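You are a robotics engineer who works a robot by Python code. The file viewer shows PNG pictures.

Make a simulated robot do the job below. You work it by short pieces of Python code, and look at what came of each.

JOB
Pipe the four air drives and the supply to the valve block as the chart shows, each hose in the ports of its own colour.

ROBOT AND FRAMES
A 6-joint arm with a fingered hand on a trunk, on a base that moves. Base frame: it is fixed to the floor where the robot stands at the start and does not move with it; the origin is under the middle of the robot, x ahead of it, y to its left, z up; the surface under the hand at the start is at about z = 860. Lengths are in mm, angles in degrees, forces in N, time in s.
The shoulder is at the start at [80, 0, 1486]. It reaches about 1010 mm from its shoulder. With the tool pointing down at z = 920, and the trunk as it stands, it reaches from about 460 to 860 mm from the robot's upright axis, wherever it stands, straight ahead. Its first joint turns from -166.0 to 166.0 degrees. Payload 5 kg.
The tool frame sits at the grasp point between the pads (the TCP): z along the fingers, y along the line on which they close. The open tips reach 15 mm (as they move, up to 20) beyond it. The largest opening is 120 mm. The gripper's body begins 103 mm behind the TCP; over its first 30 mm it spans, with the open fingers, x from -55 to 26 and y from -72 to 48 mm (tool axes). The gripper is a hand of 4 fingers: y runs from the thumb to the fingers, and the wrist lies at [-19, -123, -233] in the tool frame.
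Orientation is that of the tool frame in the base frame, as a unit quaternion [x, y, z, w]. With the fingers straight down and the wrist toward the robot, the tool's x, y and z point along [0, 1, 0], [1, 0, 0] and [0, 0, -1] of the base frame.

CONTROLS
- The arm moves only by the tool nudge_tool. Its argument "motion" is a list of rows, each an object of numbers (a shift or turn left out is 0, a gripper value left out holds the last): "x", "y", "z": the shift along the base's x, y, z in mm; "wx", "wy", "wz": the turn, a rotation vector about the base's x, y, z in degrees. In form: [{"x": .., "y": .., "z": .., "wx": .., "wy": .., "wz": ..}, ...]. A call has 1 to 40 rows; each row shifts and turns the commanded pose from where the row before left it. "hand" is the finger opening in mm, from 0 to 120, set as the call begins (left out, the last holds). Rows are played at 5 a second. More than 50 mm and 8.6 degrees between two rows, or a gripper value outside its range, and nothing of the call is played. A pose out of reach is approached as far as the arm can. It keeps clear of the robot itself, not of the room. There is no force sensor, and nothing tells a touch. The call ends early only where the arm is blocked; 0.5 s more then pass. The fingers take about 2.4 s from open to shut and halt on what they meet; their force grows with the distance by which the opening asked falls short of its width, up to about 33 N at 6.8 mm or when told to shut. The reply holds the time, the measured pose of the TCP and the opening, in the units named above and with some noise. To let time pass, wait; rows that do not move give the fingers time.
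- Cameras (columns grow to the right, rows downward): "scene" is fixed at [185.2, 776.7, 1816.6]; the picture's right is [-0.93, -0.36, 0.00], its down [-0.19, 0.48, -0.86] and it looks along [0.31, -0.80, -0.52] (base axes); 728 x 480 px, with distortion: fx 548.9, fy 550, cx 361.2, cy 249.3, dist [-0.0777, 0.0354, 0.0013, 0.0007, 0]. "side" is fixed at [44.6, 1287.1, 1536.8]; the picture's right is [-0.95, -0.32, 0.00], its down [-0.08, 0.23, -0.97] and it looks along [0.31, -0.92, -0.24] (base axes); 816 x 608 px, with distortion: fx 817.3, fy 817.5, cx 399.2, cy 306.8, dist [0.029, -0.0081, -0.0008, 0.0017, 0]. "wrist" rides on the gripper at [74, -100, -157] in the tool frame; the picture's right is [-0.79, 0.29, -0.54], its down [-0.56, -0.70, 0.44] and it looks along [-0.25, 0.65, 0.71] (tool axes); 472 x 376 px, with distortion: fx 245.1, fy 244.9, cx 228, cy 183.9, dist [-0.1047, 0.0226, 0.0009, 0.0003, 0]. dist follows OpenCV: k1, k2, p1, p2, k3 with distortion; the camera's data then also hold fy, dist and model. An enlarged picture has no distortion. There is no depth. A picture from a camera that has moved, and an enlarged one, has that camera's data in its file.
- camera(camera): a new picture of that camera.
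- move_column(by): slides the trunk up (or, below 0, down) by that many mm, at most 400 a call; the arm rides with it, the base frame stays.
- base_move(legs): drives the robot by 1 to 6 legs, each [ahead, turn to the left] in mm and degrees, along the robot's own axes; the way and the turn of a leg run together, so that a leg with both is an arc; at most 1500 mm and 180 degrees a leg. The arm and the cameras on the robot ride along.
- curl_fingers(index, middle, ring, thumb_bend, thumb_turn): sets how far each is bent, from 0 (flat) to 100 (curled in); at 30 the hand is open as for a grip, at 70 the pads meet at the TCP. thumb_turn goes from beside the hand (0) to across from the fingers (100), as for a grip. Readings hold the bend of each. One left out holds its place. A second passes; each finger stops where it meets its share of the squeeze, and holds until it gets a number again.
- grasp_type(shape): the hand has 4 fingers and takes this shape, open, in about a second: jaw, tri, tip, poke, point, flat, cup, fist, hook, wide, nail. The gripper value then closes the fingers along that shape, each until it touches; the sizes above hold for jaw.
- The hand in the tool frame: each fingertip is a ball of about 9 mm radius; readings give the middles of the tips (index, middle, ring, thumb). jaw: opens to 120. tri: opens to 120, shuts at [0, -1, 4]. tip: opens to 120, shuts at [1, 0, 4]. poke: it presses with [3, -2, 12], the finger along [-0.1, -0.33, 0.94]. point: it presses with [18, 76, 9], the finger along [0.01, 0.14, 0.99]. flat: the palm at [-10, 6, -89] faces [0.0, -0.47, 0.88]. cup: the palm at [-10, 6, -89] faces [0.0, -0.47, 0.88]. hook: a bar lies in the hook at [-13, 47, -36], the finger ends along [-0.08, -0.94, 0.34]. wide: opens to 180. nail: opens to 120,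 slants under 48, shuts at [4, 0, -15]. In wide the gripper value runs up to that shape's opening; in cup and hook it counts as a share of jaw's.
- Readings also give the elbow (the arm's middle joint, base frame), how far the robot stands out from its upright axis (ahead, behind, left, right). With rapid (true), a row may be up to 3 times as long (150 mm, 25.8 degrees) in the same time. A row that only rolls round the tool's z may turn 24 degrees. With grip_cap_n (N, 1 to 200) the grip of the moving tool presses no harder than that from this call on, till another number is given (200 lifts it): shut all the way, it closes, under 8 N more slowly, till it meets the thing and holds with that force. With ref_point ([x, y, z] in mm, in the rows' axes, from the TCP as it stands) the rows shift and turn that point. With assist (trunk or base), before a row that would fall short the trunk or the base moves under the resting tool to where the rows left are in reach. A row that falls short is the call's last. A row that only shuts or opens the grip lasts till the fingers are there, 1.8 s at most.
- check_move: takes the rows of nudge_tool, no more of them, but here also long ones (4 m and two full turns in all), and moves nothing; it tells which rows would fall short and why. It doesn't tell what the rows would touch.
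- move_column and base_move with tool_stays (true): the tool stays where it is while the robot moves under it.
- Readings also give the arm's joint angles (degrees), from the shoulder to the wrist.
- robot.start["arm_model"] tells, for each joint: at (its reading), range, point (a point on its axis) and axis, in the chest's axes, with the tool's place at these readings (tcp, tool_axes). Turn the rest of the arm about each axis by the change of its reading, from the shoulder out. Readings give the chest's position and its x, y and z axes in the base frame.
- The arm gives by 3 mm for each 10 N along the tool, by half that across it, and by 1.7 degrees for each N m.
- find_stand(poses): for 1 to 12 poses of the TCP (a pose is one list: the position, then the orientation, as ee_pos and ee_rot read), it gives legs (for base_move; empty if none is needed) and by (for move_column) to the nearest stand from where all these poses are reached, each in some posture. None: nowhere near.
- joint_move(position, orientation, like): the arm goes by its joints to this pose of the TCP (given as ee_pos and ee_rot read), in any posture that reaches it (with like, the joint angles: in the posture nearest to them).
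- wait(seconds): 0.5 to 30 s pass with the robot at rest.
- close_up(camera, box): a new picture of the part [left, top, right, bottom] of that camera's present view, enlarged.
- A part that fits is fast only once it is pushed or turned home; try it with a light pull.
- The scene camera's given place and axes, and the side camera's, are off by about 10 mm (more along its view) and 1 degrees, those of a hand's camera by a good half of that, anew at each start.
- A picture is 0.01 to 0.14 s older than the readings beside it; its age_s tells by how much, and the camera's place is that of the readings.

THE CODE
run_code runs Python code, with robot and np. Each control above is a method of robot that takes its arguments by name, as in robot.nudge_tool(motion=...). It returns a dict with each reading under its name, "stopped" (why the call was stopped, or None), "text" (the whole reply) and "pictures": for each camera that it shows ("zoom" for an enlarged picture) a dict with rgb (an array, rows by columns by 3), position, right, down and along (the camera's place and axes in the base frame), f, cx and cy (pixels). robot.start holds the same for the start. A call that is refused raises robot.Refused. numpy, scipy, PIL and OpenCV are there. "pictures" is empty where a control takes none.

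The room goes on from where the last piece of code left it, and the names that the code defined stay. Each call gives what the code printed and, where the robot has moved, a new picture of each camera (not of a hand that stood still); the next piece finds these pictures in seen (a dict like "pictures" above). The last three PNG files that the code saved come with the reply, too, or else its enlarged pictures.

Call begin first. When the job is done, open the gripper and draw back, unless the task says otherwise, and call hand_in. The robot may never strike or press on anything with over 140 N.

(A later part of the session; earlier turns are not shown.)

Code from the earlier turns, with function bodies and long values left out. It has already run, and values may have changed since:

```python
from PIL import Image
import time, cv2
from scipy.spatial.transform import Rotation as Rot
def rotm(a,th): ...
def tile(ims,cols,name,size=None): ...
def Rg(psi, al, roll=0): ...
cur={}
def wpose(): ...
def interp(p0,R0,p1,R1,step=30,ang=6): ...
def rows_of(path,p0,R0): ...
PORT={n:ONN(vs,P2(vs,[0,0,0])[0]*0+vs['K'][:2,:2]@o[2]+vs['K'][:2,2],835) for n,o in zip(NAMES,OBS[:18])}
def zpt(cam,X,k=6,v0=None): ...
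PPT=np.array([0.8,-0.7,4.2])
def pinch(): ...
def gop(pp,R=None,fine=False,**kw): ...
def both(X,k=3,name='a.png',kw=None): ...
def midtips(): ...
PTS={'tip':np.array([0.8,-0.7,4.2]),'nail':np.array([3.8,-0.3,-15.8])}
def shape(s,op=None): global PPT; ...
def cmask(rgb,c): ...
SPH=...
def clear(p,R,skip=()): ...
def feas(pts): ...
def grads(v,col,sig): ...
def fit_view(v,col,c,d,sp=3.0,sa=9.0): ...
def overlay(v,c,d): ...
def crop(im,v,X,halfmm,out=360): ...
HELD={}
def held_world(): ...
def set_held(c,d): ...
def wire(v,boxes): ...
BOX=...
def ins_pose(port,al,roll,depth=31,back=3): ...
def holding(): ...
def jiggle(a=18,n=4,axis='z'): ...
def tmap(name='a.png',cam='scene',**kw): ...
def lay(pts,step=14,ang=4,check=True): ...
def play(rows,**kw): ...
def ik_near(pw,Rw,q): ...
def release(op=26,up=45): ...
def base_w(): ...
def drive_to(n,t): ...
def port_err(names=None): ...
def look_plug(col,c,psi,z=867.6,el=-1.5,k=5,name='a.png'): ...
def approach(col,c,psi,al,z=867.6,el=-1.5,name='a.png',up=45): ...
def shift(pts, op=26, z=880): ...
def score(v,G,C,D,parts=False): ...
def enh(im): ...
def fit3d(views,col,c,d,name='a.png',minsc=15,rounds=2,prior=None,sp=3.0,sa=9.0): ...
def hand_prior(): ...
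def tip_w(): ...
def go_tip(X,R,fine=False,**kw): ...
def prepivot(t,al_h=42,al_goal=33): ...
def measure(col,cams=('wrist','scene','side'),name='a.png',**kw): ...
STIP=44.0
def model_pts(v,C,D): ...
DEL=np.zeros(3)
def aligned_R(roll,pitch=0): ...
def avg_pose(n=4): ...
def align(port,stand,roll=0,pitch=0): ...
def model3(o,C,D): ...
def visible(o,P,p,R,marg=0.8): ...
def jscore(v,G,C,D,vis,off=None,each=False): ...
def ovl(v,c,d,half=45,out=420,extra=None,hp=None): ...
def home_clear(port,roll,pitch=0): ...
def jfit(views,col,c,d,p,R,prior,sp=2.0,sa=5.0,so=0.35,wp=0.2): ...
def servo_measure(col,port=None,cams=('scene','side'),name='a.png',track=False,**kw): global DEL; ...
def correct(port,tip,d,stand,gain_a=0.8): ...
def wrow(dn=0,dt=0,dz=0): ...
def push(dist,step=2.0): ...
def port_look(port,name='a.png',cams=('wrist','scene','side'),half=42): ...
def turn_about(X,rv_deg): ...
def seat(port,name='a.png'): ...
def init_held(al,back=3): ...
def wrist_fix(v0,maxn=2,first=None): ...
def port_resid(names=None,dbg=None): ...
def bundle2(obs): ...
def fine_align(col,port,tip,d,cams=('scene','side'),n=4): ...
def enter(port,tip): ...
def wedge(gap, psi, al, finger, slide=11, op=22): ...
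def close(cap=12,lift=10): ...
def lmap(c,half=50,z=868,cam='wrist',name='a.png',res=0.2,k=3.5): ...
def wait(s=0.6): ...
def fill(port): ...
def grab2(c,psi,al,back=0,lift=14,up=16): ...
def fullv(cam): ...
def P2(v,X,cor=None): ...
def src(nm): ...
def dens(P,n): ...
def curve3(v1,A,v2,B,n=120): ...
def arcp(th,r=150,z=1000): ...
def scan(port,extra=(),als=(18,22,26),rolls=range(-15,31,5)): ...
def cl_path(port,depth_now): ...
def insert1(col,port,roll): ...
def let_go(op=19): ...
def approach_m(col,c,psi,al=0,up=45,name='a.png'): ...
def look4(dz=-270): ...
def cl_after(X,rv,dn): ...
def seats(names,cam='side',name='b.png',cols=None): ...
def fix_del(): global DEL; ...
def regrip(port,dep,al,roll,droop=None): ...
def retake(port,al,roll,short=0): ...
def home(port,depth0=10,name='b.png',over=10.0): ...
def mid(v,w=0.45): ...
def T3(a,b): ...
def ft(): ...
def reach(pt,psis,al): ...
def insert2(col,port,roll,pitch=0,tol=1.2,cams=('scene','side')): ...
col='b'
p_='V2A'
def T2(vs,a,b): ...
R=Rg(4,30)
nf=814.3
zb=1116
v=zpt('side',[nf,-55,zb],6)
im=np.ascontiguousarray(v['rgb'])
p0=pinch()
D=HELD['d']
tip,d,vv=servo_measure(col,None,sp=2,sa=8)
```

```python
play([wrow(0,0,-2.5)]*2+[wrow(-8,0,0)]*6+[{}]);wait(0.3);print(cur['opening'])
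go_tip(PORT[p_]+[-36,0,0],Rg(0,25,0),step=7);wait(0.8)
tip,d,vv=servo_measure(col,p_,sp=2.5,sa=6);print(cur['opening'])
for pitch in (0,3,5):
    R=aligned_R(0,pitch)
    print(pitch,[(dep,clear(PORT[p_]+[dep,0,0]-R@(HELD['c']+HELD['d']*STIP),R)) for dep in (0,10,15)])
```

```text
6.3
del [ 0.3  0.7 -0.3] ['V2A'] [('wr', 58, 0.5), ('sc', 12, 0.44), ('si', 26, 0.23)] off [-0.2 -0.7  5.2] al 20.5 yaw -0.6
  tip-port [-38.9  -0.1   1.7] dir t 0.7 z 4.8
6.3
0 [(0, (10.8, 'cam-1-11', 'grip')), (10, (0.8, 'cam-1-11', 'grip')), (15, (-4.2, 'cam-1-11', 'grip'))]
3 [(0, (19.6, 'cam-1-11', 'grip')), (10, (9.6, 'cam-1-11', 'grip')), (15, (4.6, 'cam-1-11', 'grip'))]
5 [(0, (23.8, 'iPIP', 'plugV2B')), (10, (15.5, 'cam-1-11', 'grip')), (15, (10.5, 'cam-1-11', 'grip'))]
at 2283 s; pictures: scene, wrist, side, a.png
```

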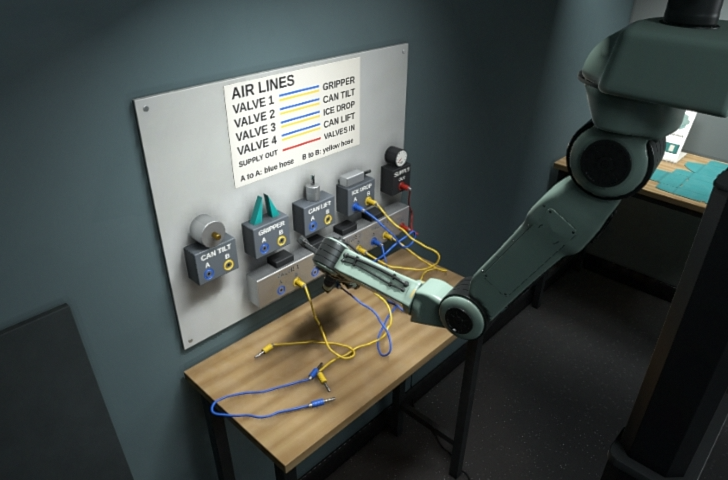

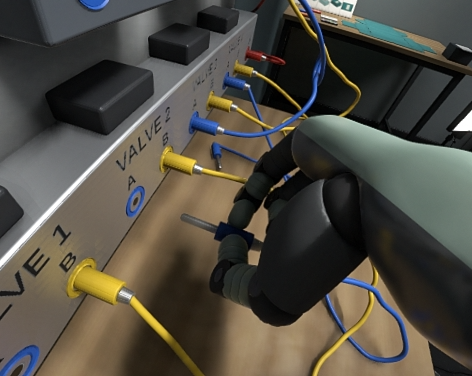

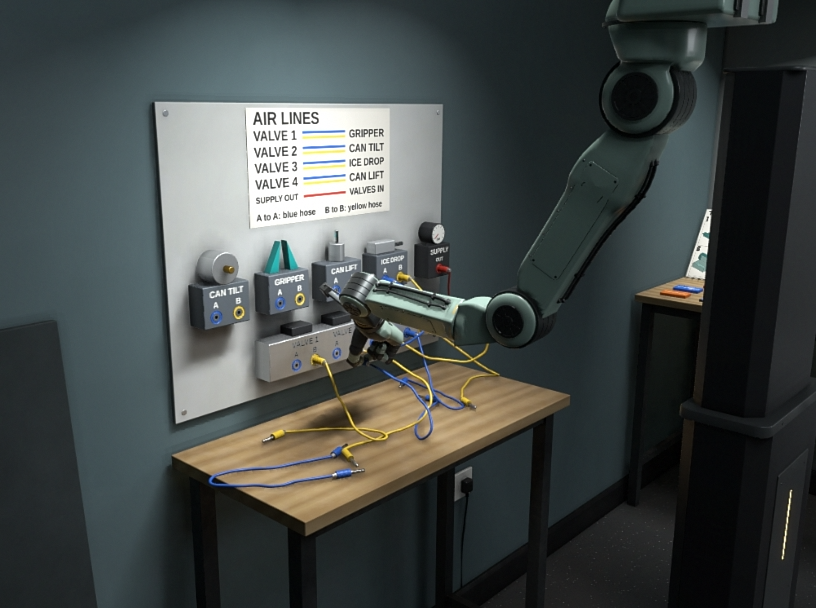

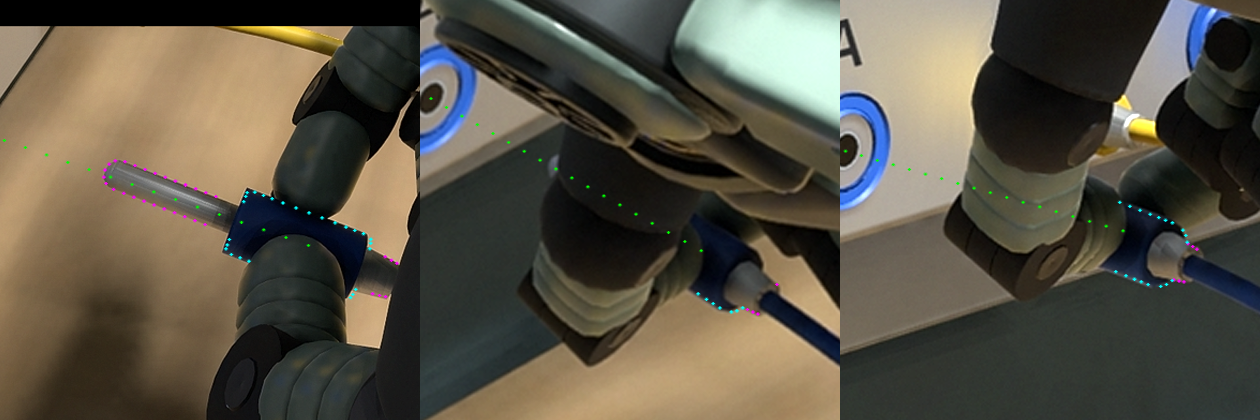

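```python
def line_up(col,port,roll,pitch=0,tol=0.6,cams=('scene','side'),first=True,st1=4):
    if first:
        align(port,14,roll,pitch)
    tip,d,vv=servo_measure(col,port,track=True,sa=2,sp=1.5,cams=cams)
    tgt_d=np.array([np.cos(np.radians(pitch)),0,np.sin(np.radians(pitch))]);ok=False
    for i in range(8):
        p,R=wpose();ang=np.degrees(np.linalg.norm(np.cross(d,tgt_d)));st=7 if i==0 and first else st1
        if (i==0 and first) or ang>2.5:
            Q=Rot.from_rotvec(np.cross(d,tgt_d)*0.7).as_matrix();tgt=PORT[port]+[-st,0,0];p1=tgt-DEL-Q@(tip-DEL-p)
            play(rows_of(interp(p,R,p1,Q@R,4,2),p,R)+[{}])
        else:
            e=(PORT[port]+[-st,0,0]-tip)*[0.9,0.7,0.7];play([wrow(*e),{}])
        wait(0.6)
        tip,d,vv=servo_measure(col,port,track=True,cams=cams);e=tip-PORT[port]
        if (i>0 or not first) and np.hypot(e[1],e[2])<(tol if i<4 else tol+0.3) and np.degrees(np.linalg.norm(np.cross(d,tgt_d)))<2.8: ok=True;break
    st=(PORT[port]-tip)[0];print(ok,cur['opening'],cl_path(port,-st));return ok,st
ok,st=line_up(col,p_,0,3)
```

```text
del [-0.1  0.8 -0.5] ['V2A'] [('wr', 58, 0.48), ('sc', 16, 0.28), ('si', 25, 0.32)] off [-0.  -1.4  5.9] al 19.9 yaw -0.5
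  tip-port [-13.8   0.5   0.9] dir t -0.2 z 3.7
del [ 0.8  1.6 -0.7] ['V2A'] [('wr', 59, 0.48), ('sc', 17, 0.24), ('si', 29, 0.27)] off [-0.4 -0.2  4.3] al 20.2 yaw -0.1
  tip-port [-6.7 -0.1 -1. ] dir t -0.4 z 2.7
del [-0.5 -0.4  0.1] ['V2A'] [('wr', 58, 0.5), ('sc', 17, 0.23), ('si', 25, 0.29)] off [ 0.8 -1.4  5.9] al 19.9 yaw -0.4
  tip-port [-5.1 -0.4  0.8] dir t -0.1 z 3.0
del [ 0.7  0.3 -0. ] ['V2A'] [('wr', 58, 0.49), ('sc', 17, 0.31), ('si', 26, 0.3)] off [ 0.2 -1.2  5.4] al 20.3 yaw -0.1
  tip-port [-4.  -0.1 -1. ] dir t -0.4 z 2.7
del [ 0.8 -0.6  0.5] ['V2A'] [('wr', 58, 0.49), ('sc', 19, 0.28), ('si', 25, 0.34)] off [-0.7 -2.2  6.3] al 20.3 yaw -0.2
  tip-port [-4.   0.2  0.1] dir t -0.4 z 2.7
True 6.3 [(10, (8.1, 'cam-1-11', 'grip')), (20, (-1.9, 'cam-1-11', 'grip')), (30, (-7.0, 'cam-1-1-1', 'grip')), (33, (-7.0, 'cam-1-1-1', 'grip'))]
at 2292 s; pictures: scene, wrist, side, a.png
```

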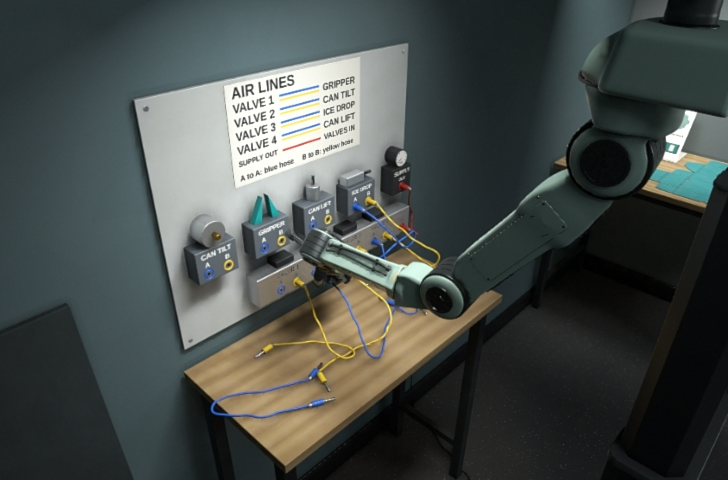

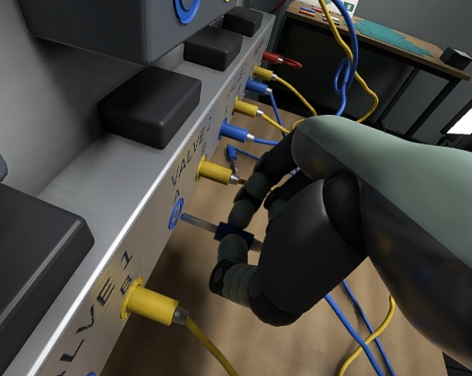

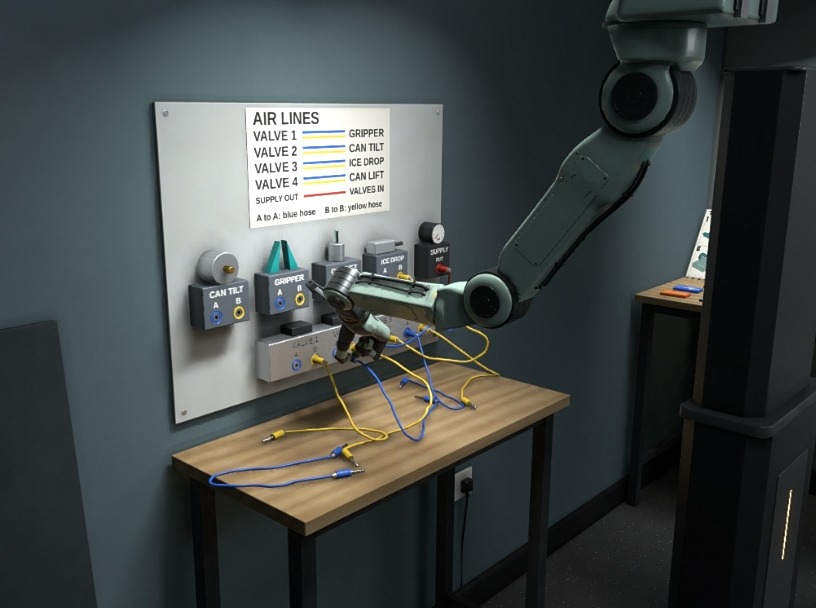

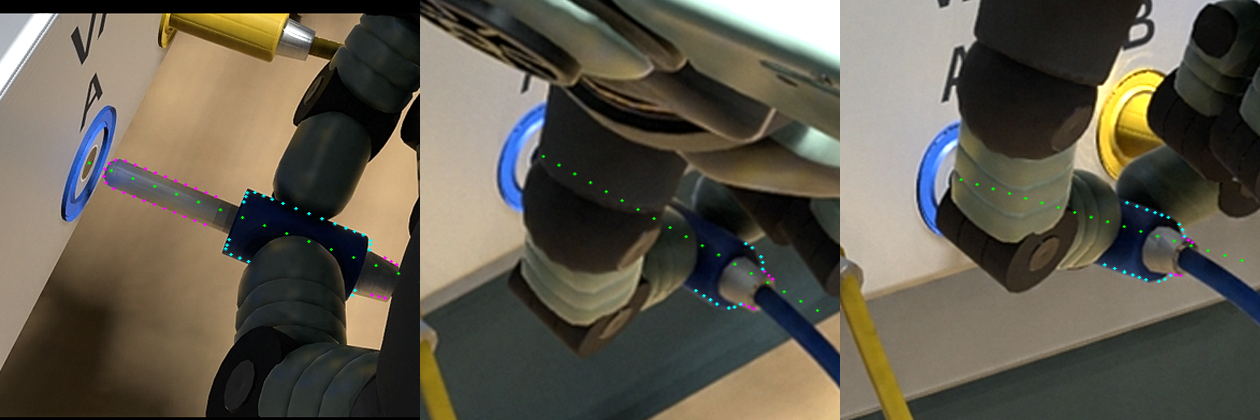

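```python
m=push(st+7);dep=m[0]-st;print(dep);port_look(p_,'b.png');
```

```text
push 11.028608814914264 moved [11.9  0.6  0. ] rot [ 0.2 -0.1 -0.1] 6.3 [6.6, 11.6, -13.6] [4.9, -15.6, -16.8]
7.822785676555441
at 2294 s; pictures: scene, wrist, side, b.png
```

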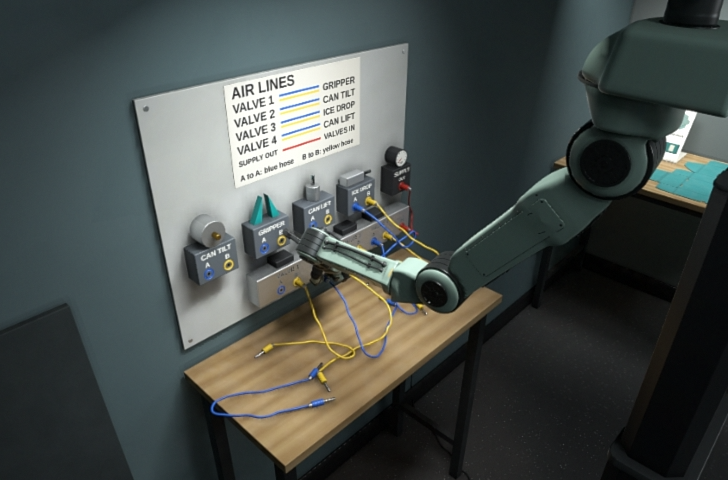

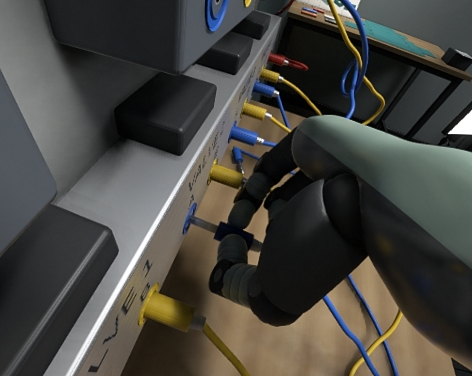

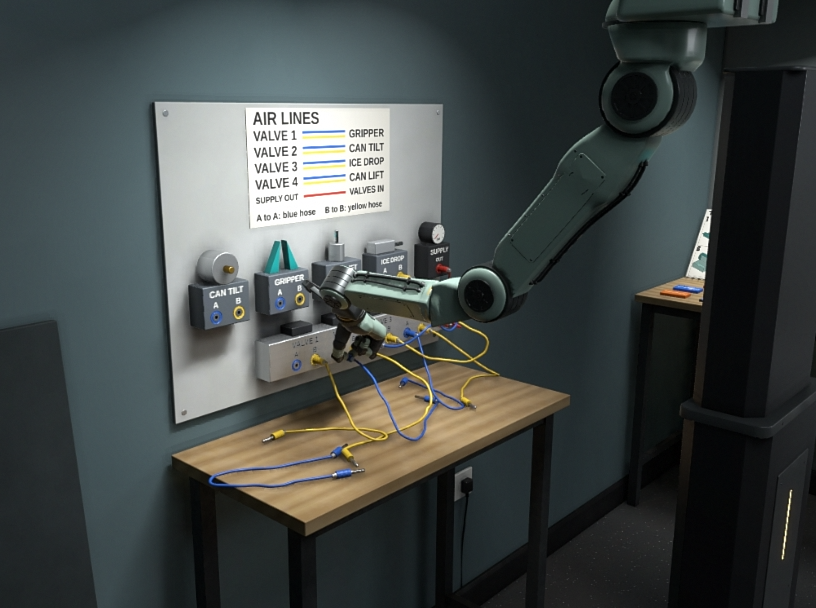

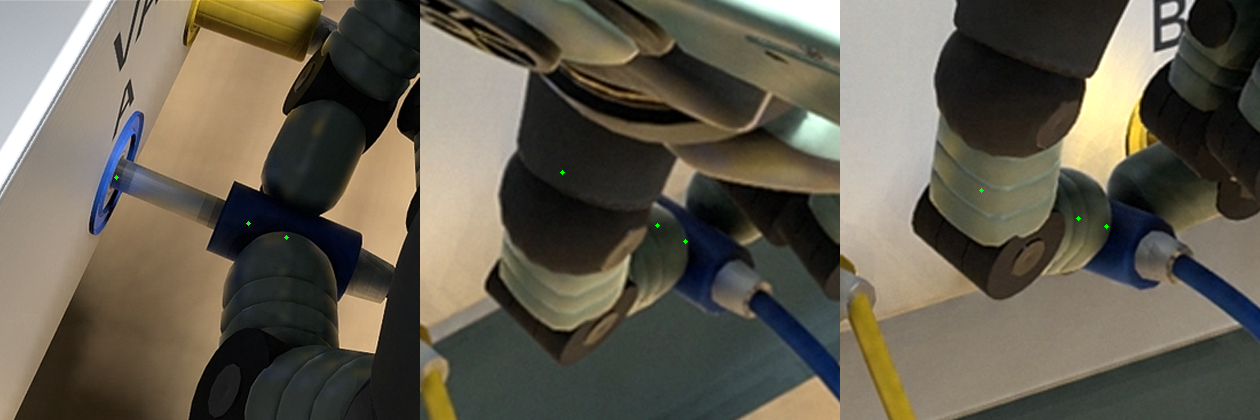

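```python
dep+=push(5)[0]
p,R=wpose();pc=p+R@HELD['c'];Q=rotm(np.array([0,-1.,0]),np.radians(3));p1=pc-Q@R@HELD['c']
play(rows_of(interp(p,R,p1,Q@R,3,1),p,R)+[{}])
dep+=push(3)[0];print(dep,clear(*wpose()))
regrip(p_,dep,32,0)
```

```text
push 5 moved [ 4.9 -2.4  1.3] rot [ 0.  -0.1 -0.1] 5.7 [5.5, 10.7, -14.9] [5.2, -17.1, -15.1]
push 3 moved [ 0.2  0.1 -0.2] rot [ 0.1  0.1 -0.1] 5.8 [5.7, 11.2, -15.4] [5.2, -17.1, -15.1]
12.901345912673378 (15.5, 'cam-1-11', 'grip')
opening 20.0 [4.0, 18.8, -16.1] [3.4, -19.9, -16.2]
closed 8.1 [5.4, 12.0, -15.3] [2.8, -14.1, -17.5]
[(10, (19.8, 'iPIP', 'plugV2B')), (20, (15.3, 'iPIP', 'plugV2B')), (30, (14.2, 'iPIP', 'plugV2B')), (33, (13.6, 'cam-1-11', 'grip'))]
at 2307 s; pictures: scene, wrist, side, a.png
```

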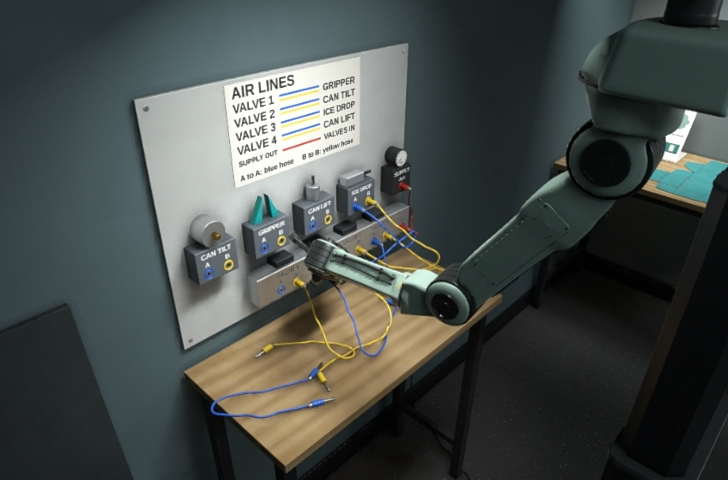

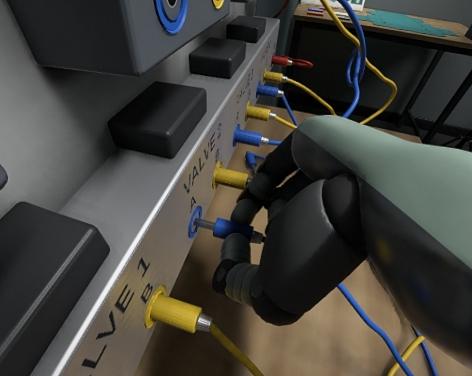

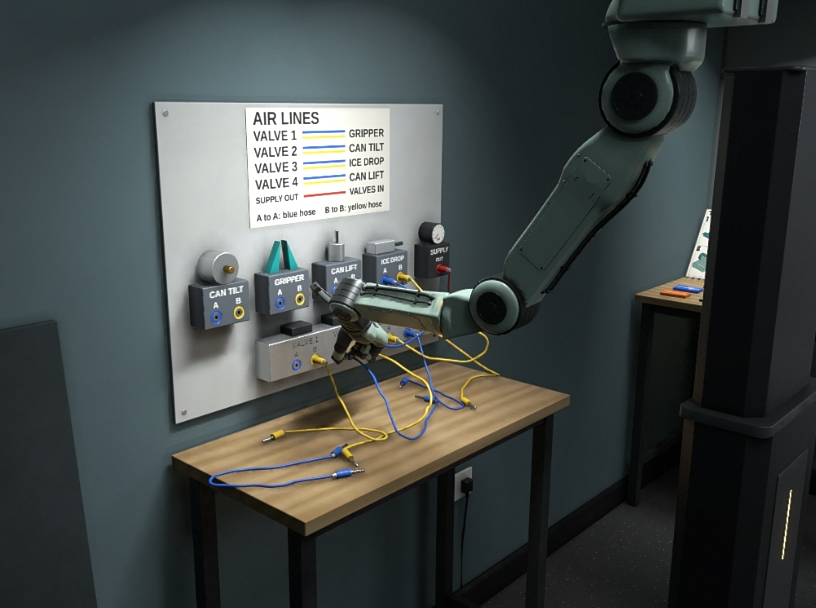

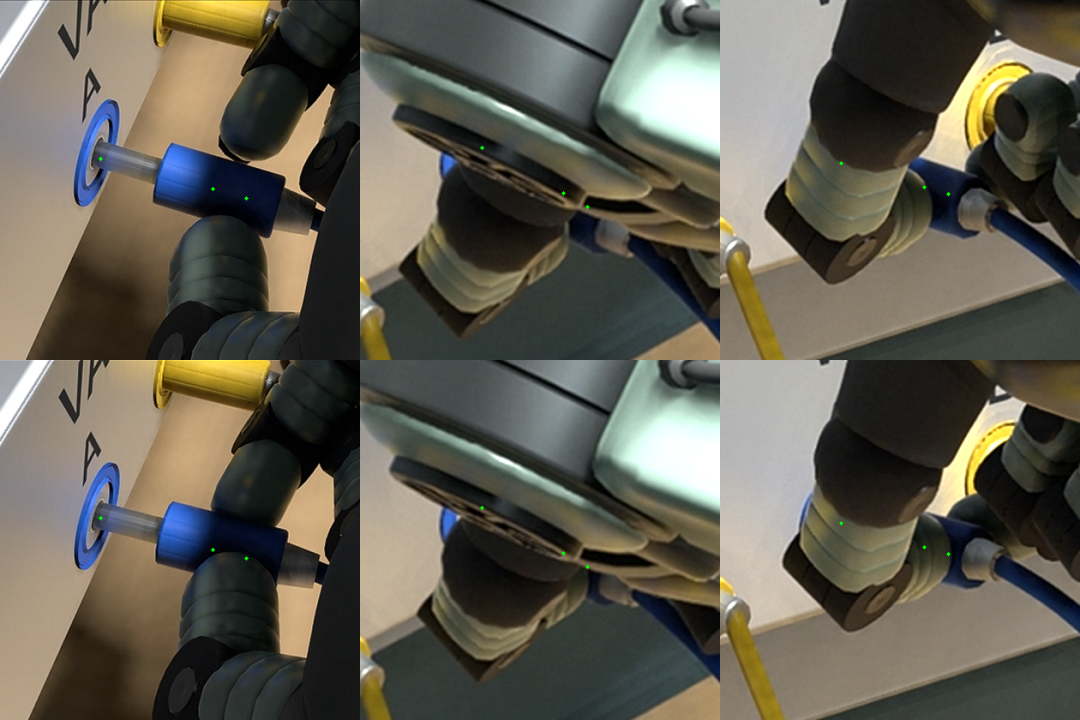

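```python
home(p_,14.0)
```

```text
push 9.6 moved [ 7.1 -1.2  0.7] rot [0.1 0.1 0.1] 8.7 [5.4, 12.0, -15.3] [2.8, -14.1, -17.5]
push 6.4 moved [ 1.5  0.3 -0.1] rot [-0.2  0.1 -0.2] 8.8 [5.4, 12.0, -15.3] [3.0, -14.4, -18.7]
push 4.0 moved [ 7.3 -0.8  0.2] rot [0.1 0.  0.2] 8.8 [5.4, 12.0, -15.3] [3.0, -14.4, -18.7]
push 3.0 moved [ 1.1 -0.3 -1.1] rot [0. 0. 0.] 8.8 [5.4, 12.0, -15.3] [3.0, -14.4, -18.7]
push 3.0 moved [2.7 0.4 1.1] rot [0. 0. 0.] 9.1 [5.4, 12.0, -15.3] [3.0, -14.4, -18.7]
travel 19.6 lag 6.4
push -9.91932349688409 moved [-2.3  0.3  0.5] rot [0.  0.  0.4] 8.4 [5.4, 12.0, -15.3] [3.2, -14.6, -16.1]
push 2.0 moved [ 0.2 -0.1  0. ] rot [ 0.1 -0.2 -0.2] 8.5 [5.4, 12.0, -15.3] [3.2, -14.6, -16.1]
at 2317 s; pictures: scene, wrist, side, b.png
```

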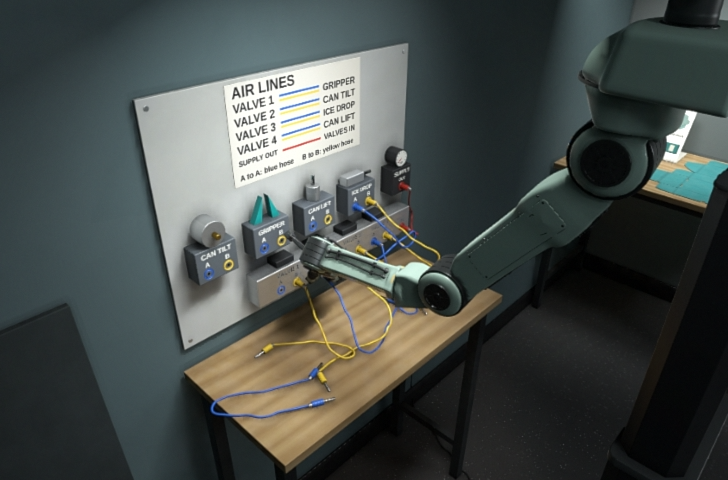

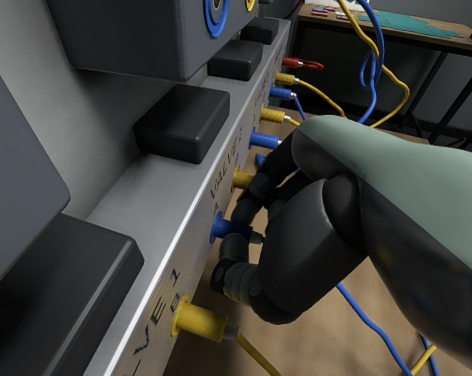

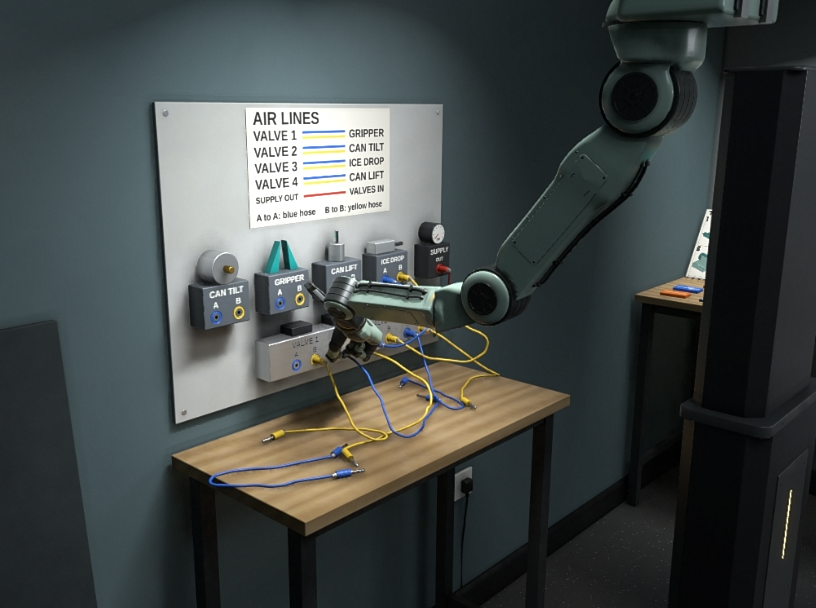

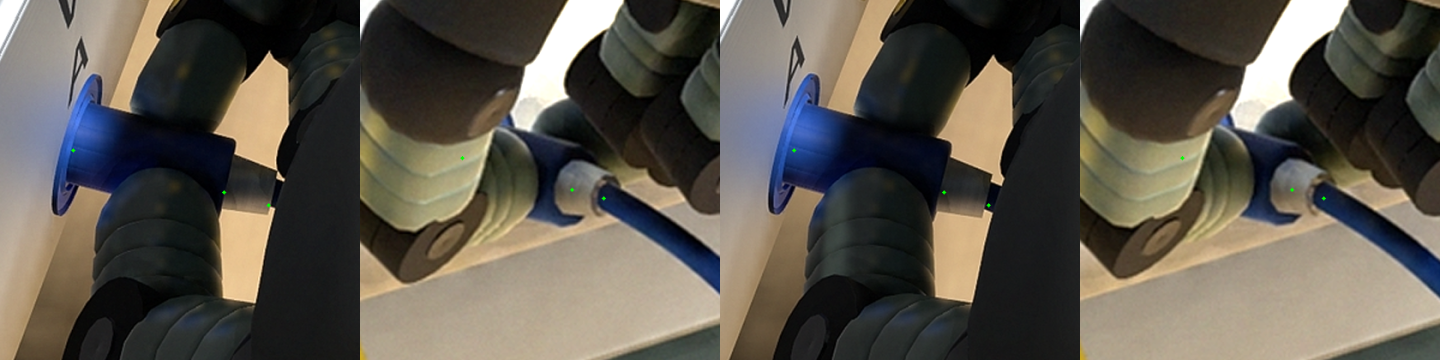

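```python
let_go();fill(p_)
gop([620,-40,1180],Rg(20,25))
gop([560,-120,1220],Rg(50,25));wait(0.5)
seats(['V1B','V2A','V2B'],'side','b.png')
tmap(c=(660,20),half=(390,215),res=0.6)
vs=both([680,-30,920],2.6,'c.png')
```

```text
opening 19.6 [4.4, 17.5, -14.5] [4.2, -19.5, -17.2]
at 2326 s; pictures: scene, wrist, side, b.png, a.png, c.png
```

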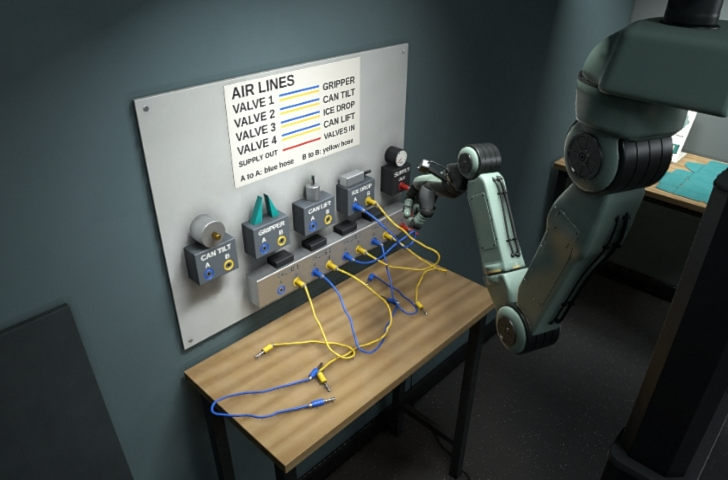

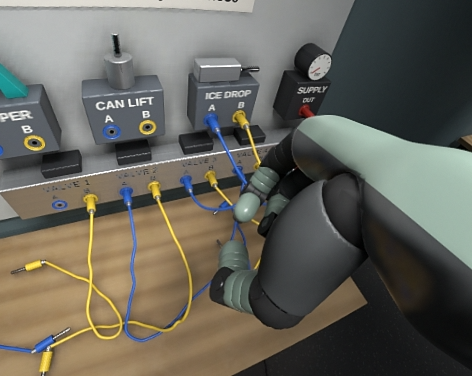

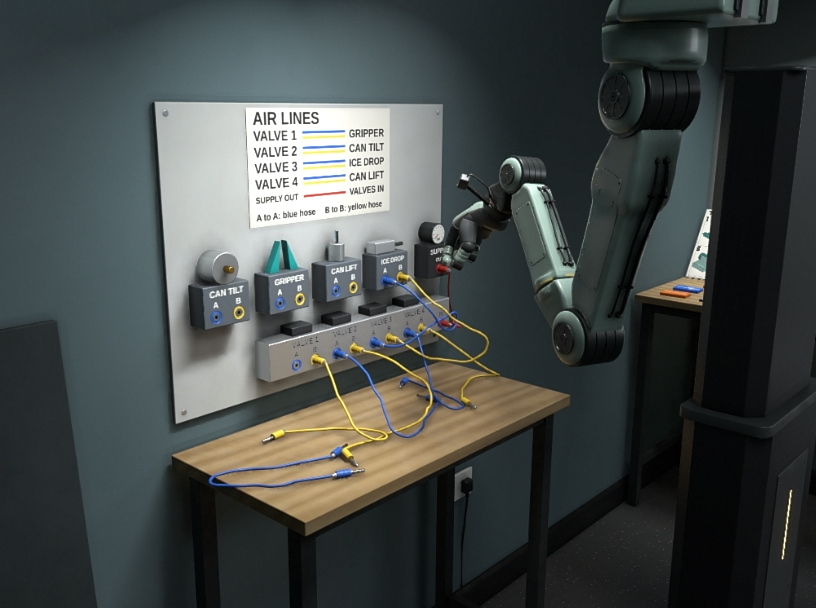

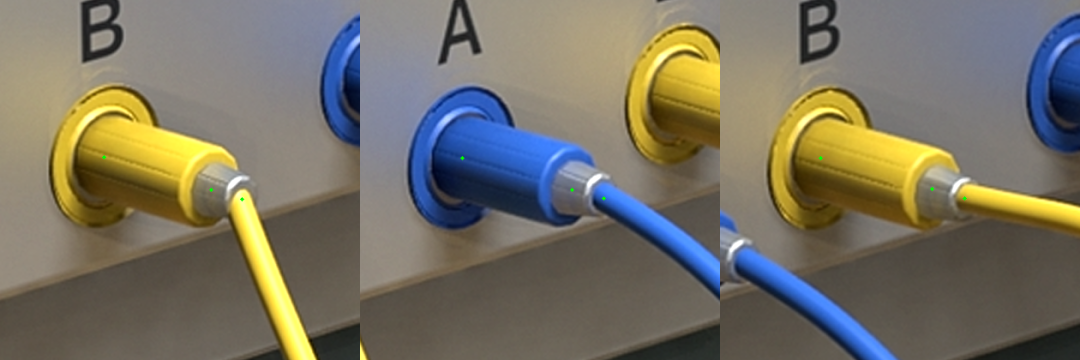

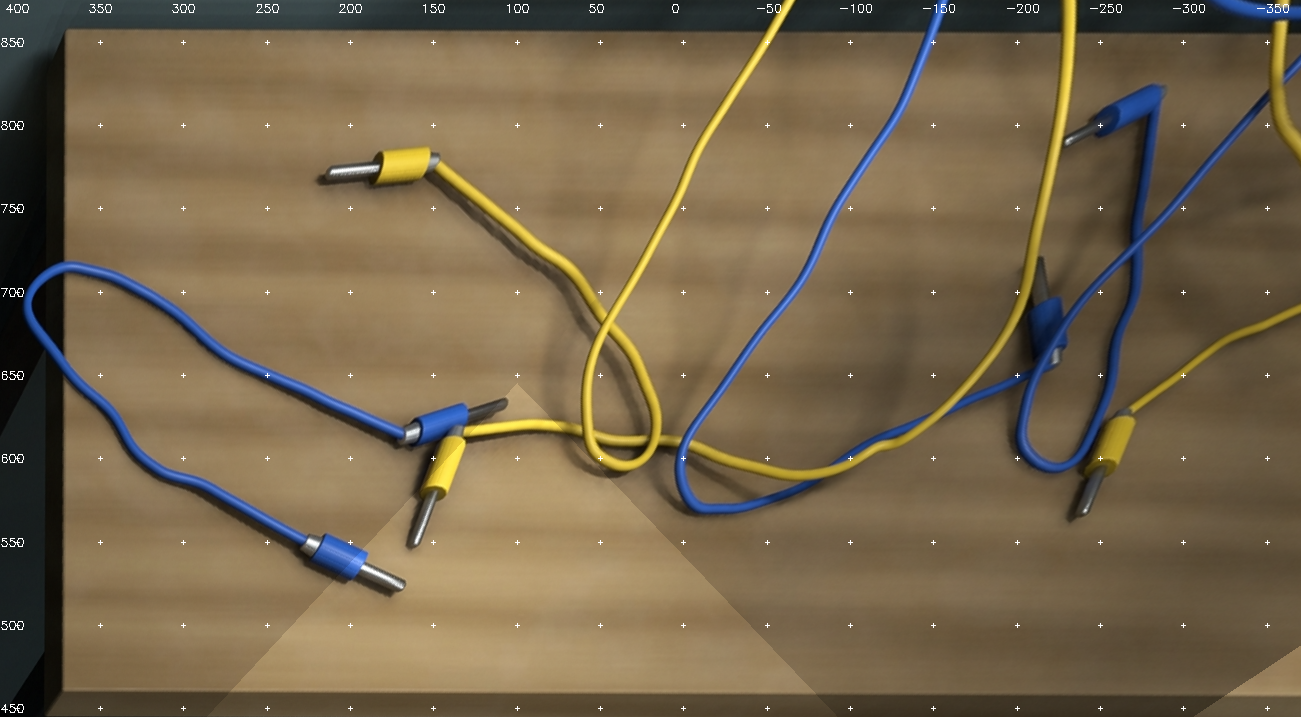

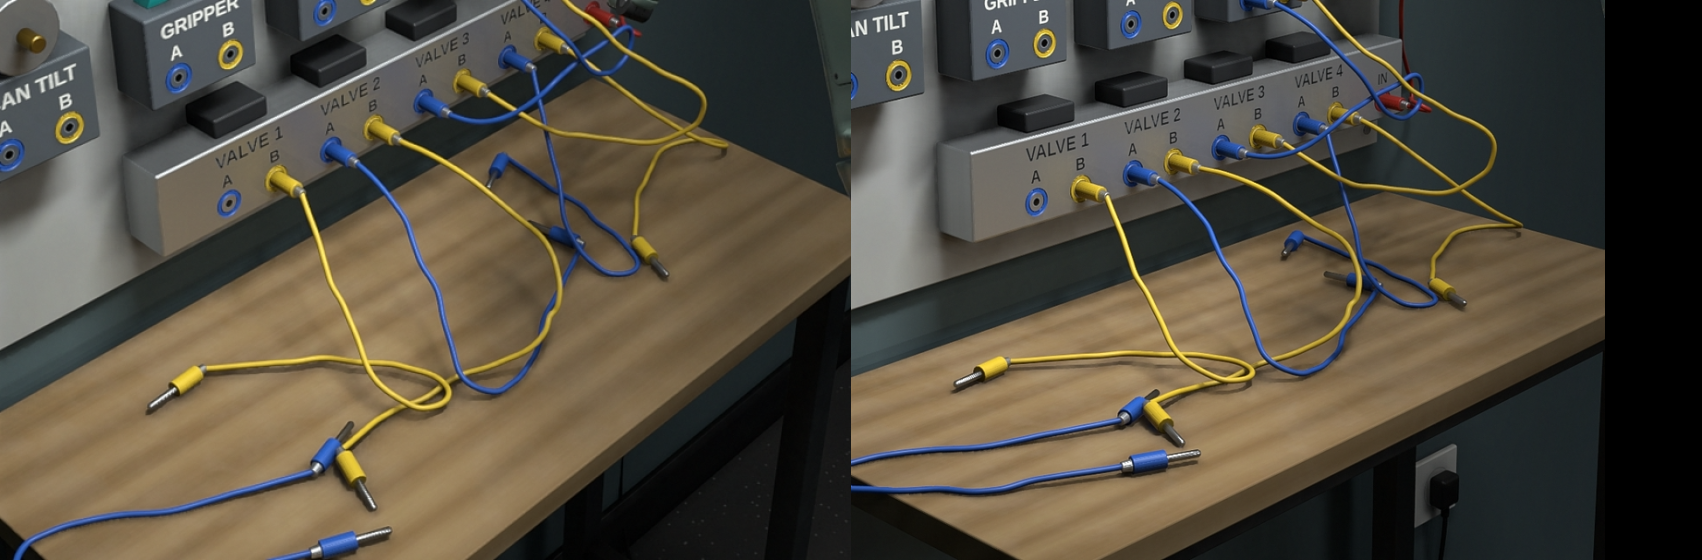

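```python
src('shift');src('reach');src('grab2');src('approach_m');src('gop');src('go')
for psi in (97,80):
  for al in (-10,0,10):
    print(psi,al,[(r,clear(np.array([777,172,870.])-Rg(psi,al,r)@PPT,Rg(psi,al,r))) for r in (-16,-8,0,8,16)])
print(SPH)
```

```text
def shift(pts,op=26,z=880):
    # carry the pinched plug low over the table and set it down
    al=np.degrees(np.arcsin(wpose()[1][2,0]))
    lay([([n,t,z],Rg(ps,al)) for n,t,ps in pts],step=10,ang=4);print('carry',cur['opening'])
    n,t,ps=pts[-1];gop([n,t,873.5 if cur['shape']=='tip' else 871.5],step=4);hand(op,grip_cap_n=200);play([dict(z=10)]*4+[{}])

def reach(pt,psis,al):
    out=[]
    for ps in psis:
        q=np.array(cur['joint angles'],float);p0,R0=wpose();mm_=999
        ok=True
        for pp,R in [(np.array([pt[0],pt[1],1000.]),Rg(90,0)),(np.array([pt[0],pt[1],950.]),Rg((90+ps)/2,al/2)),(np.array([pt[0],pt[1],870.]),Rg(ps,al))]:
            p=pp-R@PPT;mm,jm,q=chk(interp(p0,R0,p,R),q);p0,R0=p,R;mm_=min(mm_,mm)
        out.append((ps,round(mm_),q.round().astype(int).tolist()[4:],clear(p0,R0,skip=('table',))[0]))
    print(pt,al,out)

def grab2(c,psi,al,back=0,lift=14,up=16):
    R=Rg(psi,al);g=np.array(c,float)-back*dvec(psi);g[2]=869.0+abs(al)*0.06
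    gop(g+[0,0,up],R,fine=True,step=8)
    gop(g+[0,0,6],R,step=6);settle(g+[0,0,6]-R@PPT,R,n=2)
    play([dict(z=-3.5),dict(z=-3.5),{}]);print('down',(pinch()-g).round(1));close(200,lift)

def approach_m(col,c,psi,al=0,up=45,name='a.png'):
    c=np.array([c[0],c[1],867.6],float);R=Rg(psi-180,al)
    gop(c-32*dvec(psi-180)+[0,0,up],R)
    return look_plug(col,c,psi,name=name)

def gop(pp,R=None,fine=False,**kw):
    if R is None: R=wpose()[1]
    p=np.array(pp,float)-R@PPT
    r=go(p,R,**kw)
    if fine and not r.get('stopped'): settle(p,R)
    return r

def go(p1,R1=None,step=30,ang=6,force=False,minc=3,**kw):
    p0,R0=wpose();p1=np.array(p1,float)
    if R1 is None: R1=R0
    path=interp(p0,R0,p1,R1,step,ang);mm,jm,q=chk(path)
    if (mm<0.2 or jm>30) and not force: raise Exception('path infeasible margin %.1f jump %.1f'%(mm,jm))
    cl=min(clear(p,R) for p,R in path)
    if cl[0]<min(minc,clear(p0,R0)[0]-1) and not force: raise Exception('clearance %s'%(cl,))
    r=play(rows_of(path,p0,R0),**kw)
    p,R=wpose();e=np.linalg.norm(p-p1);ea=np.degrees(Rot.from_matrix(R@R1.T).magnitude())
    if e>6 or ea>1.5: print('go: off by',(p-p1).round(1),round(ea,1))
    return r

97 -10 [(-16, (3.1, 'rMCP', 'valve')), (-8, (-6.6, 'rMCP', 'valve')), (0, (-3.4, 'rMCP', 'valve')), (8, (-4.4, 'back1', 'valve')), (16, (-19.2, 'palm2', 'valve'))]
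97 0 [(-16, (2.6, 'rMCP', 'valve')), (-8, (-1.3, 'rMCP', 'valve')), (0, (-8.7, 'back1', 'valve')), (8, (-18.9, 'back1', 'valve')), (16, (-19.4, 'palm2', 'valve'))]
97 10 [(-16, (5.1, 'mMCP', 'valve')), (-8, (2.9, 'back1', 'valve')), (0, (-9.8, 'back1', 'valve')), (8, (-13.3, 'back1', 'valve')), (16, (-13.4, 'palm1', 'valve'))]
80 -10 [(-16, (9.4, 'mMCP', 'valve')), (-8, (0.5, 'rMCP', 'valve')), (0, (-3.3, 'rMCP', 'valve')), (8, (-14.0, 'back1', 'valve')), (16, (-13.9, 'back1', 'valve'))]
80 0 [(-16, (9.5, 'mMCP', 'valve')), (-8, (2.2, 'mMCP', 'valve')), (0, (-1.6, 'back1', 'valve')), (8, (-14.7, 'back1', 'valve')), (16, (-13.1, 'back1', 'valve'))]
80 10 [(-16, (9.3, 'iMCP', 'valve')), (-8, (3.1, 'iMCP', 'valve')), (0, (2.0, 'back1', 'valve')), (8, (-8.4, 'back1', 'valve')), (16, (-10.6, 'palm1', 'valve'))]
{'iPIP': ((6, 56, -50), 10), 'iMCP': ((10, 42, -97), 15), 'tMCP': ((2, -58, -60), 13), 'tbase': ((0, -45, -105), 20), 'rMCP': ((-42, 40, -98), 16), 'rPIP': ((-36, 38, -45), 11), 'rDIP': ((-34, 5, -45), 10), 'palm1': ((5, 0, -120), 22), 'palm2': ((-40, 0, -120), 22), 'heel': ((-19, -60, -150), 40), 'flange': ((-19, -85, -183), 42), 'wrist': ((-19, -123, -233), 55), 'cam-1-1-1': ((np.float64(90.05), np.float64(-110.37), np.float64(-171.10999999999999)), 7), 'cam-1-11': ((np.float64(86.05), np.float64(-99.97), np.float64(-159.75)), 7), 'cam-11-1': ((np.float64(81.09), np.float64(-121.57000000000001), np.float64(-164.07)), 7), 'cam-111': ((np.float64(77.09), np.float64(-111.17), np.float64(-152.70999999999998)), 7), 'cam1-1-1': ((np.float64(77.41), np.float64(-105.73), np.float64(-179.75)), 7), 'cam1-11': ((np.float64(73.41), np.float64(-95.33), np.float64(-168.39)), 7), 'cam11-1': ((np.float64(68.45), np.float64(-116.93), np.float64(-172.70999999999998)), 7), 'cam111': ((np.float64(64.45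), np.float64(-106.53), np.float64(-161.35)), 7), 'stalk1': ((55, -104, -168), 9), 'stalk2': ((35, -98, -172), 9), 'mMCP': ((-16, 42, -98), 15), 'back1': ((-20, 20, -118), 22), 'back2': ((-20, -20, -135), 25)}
at 2326 s; pictures: none, as the robot has not moved
```

```python
scan('V1A',als=(16,20,26,32),rolls=range(-40,41,8))
scan('V1A',extra=['gripB'],als=(16,20,26,32),rolls=range(-40,41,8))
print(Rg(0,0,20)[:,2])
```

```text
V1A ()
  al 16 [(-40, 12.5, 'iPIP'), (-32, 12.3, 'iPIP'), (-24, -6.4, 'cam1-1-1'), (-16, -7.0, 'cam-1-1-1'), (-8, -7.0, 'cam-1-1-1'), (0, -7.0, 'cam-11-1'), (8, -5.2, 'cam1-11'), (16, -7.0, 'cam-1-1-1'), (24, -7.0, 'cam-1-1-1'), (32, -7.0, 'cam-1-11'), (40, -7.0, 'cam-1-1-1')]
  al 20 [(-40, 14.8, 'iPIP'), (-32, 14.6, 'iPIP'), (-24, -4.1, 'cam1-1-1'), (-16, -7.0, 'cam-1-1-1'), (-8, -7.0, 'cam-1-1-1'), (0, -7.0, 'cam-11-1'), (8, -3.8, 'cam1-11'), (16, -7.0, 'cam-1-1-1'), (24, -7.0, 'cam-1-11'), (32, -7.0, 'cam-1-11'), (40, -7.0, 'cam-1-1-1')]
  al 26 [(-40, 18.1, 'iPIP'), (-32, 18.0, 'iPIP'), (-24, 0.2, 'cam-1-1-1'), (-16, -1.8, 'cam-1-11'), (-8, -1.8, 'cam-1-11'), (0, 4.5, 'cam-11-1'), (8, 1.3, 'cam-1-11'), (16, -1.8, 'cam-1-11'), (24, -3.0, 'iPIP'), (32, -2.9, 'iPIP'), (40, -3.1, 'iPIP')]
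  al 32 [(-40, 21.2, 'iPIP'), (-32, 21.2, 'iPIP'), (-24, 17.4, 'cam-1-11'), (-16, 15.5, 'cam-1-11'), (-8, 15.5, 'cam-1-11'), (0, 17.8, 'iPIP'), (8, 9.4, 'iPIP'), (16, 1.2, 'iPIP'), (24, -4.0, 'iPIP'), (32, -3.7, 'iPIP'), (40, -3.5, 'iPIP')]
V1A ['gripB']
  al 16 [(-40, 12.5, 'iPIP'), (-32, 12.3, 'iPIP'), (-24, -6.4, 'cam1-1-1'), (-16, -7.0, 'cam-1-1-1'), (-8, -7.0, 'cam-1-1-1'), (0, -7.0, 'cam-11-1'), (8, -5.2, 'cam1-11'), (16, -7.0, 'cam-1-1-1'), (24, -7.0, 'cam-1-1-1'), (32, -7.0, 'cam-1-11'), (40, -7.0, 'cam-1-1-1')]
  al 20 [(-40, 14.8, 'iPIP'), (-32, 14.6, 'iPIP'), (-24, -4.1, 'cam1-1-1'), (-16, -7.0, 'cam-1-1-1'), (-8, -7.0, 'cam-1-1-1'), (0, -7.0, 'cam-11-1'), (8, -3.8, 'cam1-11'), (16, -7.0, 'cam-1-1-1'), (24, -7.0, 'cam-1-11'), (32, -7.0, 'cam-1-11'), (40, -7.0, 'cam-1-1-1')]
  al 26 [(-40, 18.1, 'iPIP'), (-32, 18.0, 'iPIP'), (-24, 0.2, 'cam-1-1-1'), (-16, -1.8, 'cam-1-11'), (-8, -1.8, 'cam-1-11'), (0, 4.5, 'cam-11-1'), (8, 1.3, 'cam-1-11'), (16, -1.8, 'cam-1-11'), (24, -3.0, 'iPIP'), (32, -2.9, 'iPIP'), (40, -3.1, 'iPIP')]
  al 32 [(-40, 21.2, 'iPIP'), (-32, 21.2, 'iPIP'), (-24, 17.4, 'cam-1-11'), (-16, 15.5, 'cam-1-11'), (-8, 15.5, 'cam-1-11'), (0, 17.8, 'iPIP'), (8, 9.4, 'iPIP'), (16, 1.2, 'iPIP'), (24, -4.0, 'iPIP'), (32, -3.7, 'iPIP'), (40, -3.5, 'iPIP')]
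[ 0.     0.342 -0.94 ]
at 2326 s; pictures: none, as the robot has not moved
```

```python
print(PTS)
PTS['point']=np.array([18,76,0.])
gop([600,60,1120],Rg(80,5))
shape('point');print(cur['fingertips'])
PTS['point']=np.array(cur['fingertips'][0],float);PPT=PTS['point']
R=Rg(85,0,-5)
feas([([700,165,1000],R),([740,165,930],R),([798,160,900],R),([798,160,870.5],R)])
gop([700,165,1000],R);gop([745,165,920],R);wait(0.5)
lmap([770,165],70,res=0.25,k=2.6,name='a.png')
```

```text
{'tip': array([ 0.8, -0.7,  4.2]), 'nail': array([  3.8,  -0.3, -15.8])}
[[17.6, 78.5, -2.3], [-11.9, -9.2, -65.3], [-32.5, -12.5, -68.5], [22.0, 39.1, -31.3]]
[ 700  165 1000] margin 23 jump 5 [-20.   5.   0. 102. -17. -69.  25.] (130.8, 'iPIP', 'valve')
[740 165 930] margin 24 jump 6 [-18.  10.   0.  85. -18. -56.  28.] (90.8, 'iPIP', 'valve')
[798 160 900] margin 30 jump 6 [-15.  19.   0.  67. -18. -47.  28.] (40.0, 'iPIP', 'valve')
[798. 160. 870.] margin 38 jump 7 [-15.  20.   0.  60. -20. -42.  31.] (36.6, 'rDIP', 'table')
at 2333 s; pictures: scene, wrist, side, a.png
```

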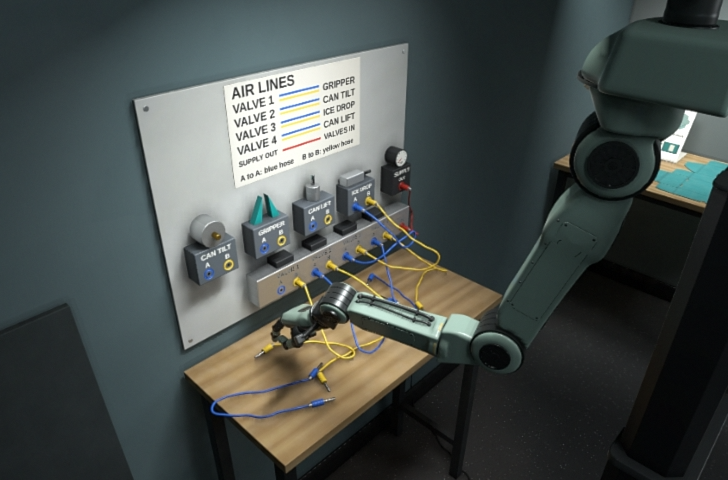

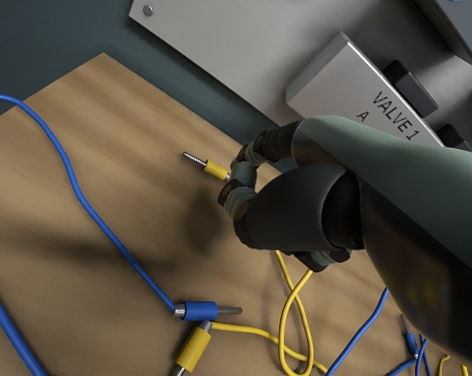

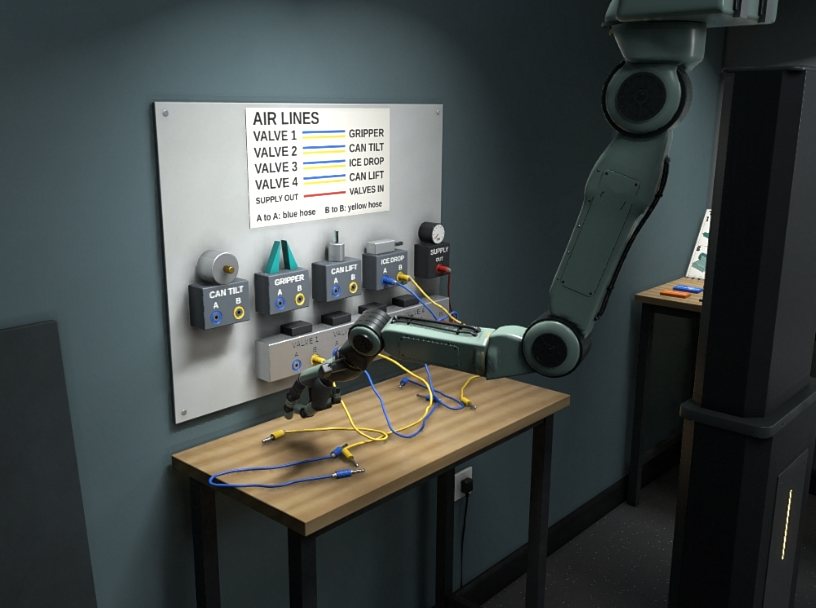

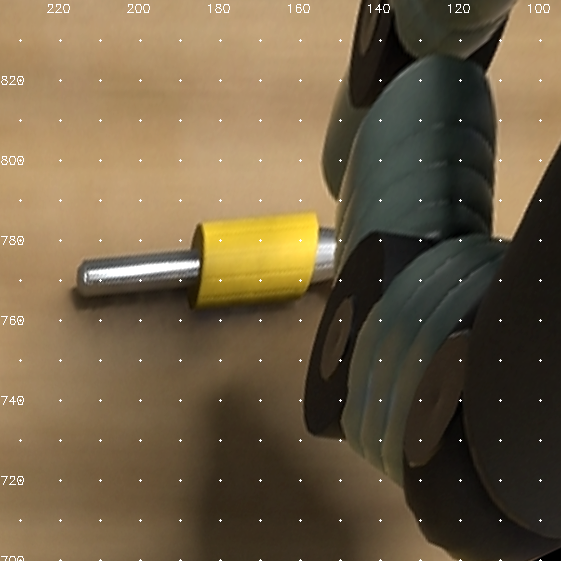

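```python
gop([799,161,897],R,step=12,fine=True);gop([799,161,871],R,step=6,fine=True)
print(pinch())
gop([760,163,871],R,step=5);wait(0.3)
a=lmap([740,165],70,res=0.3,k=2.6,name=None)
gop([728,166,871],R,step=5);wait(0.3)
b=lmap([720,165],70,res=0.3,k=2.6,name=None)
tile([a,b],2,'a.png',466)
```

```text
[799.213 161.02  871.138]
at 2342 s; pictures: scene, wrist, side, a.png
```

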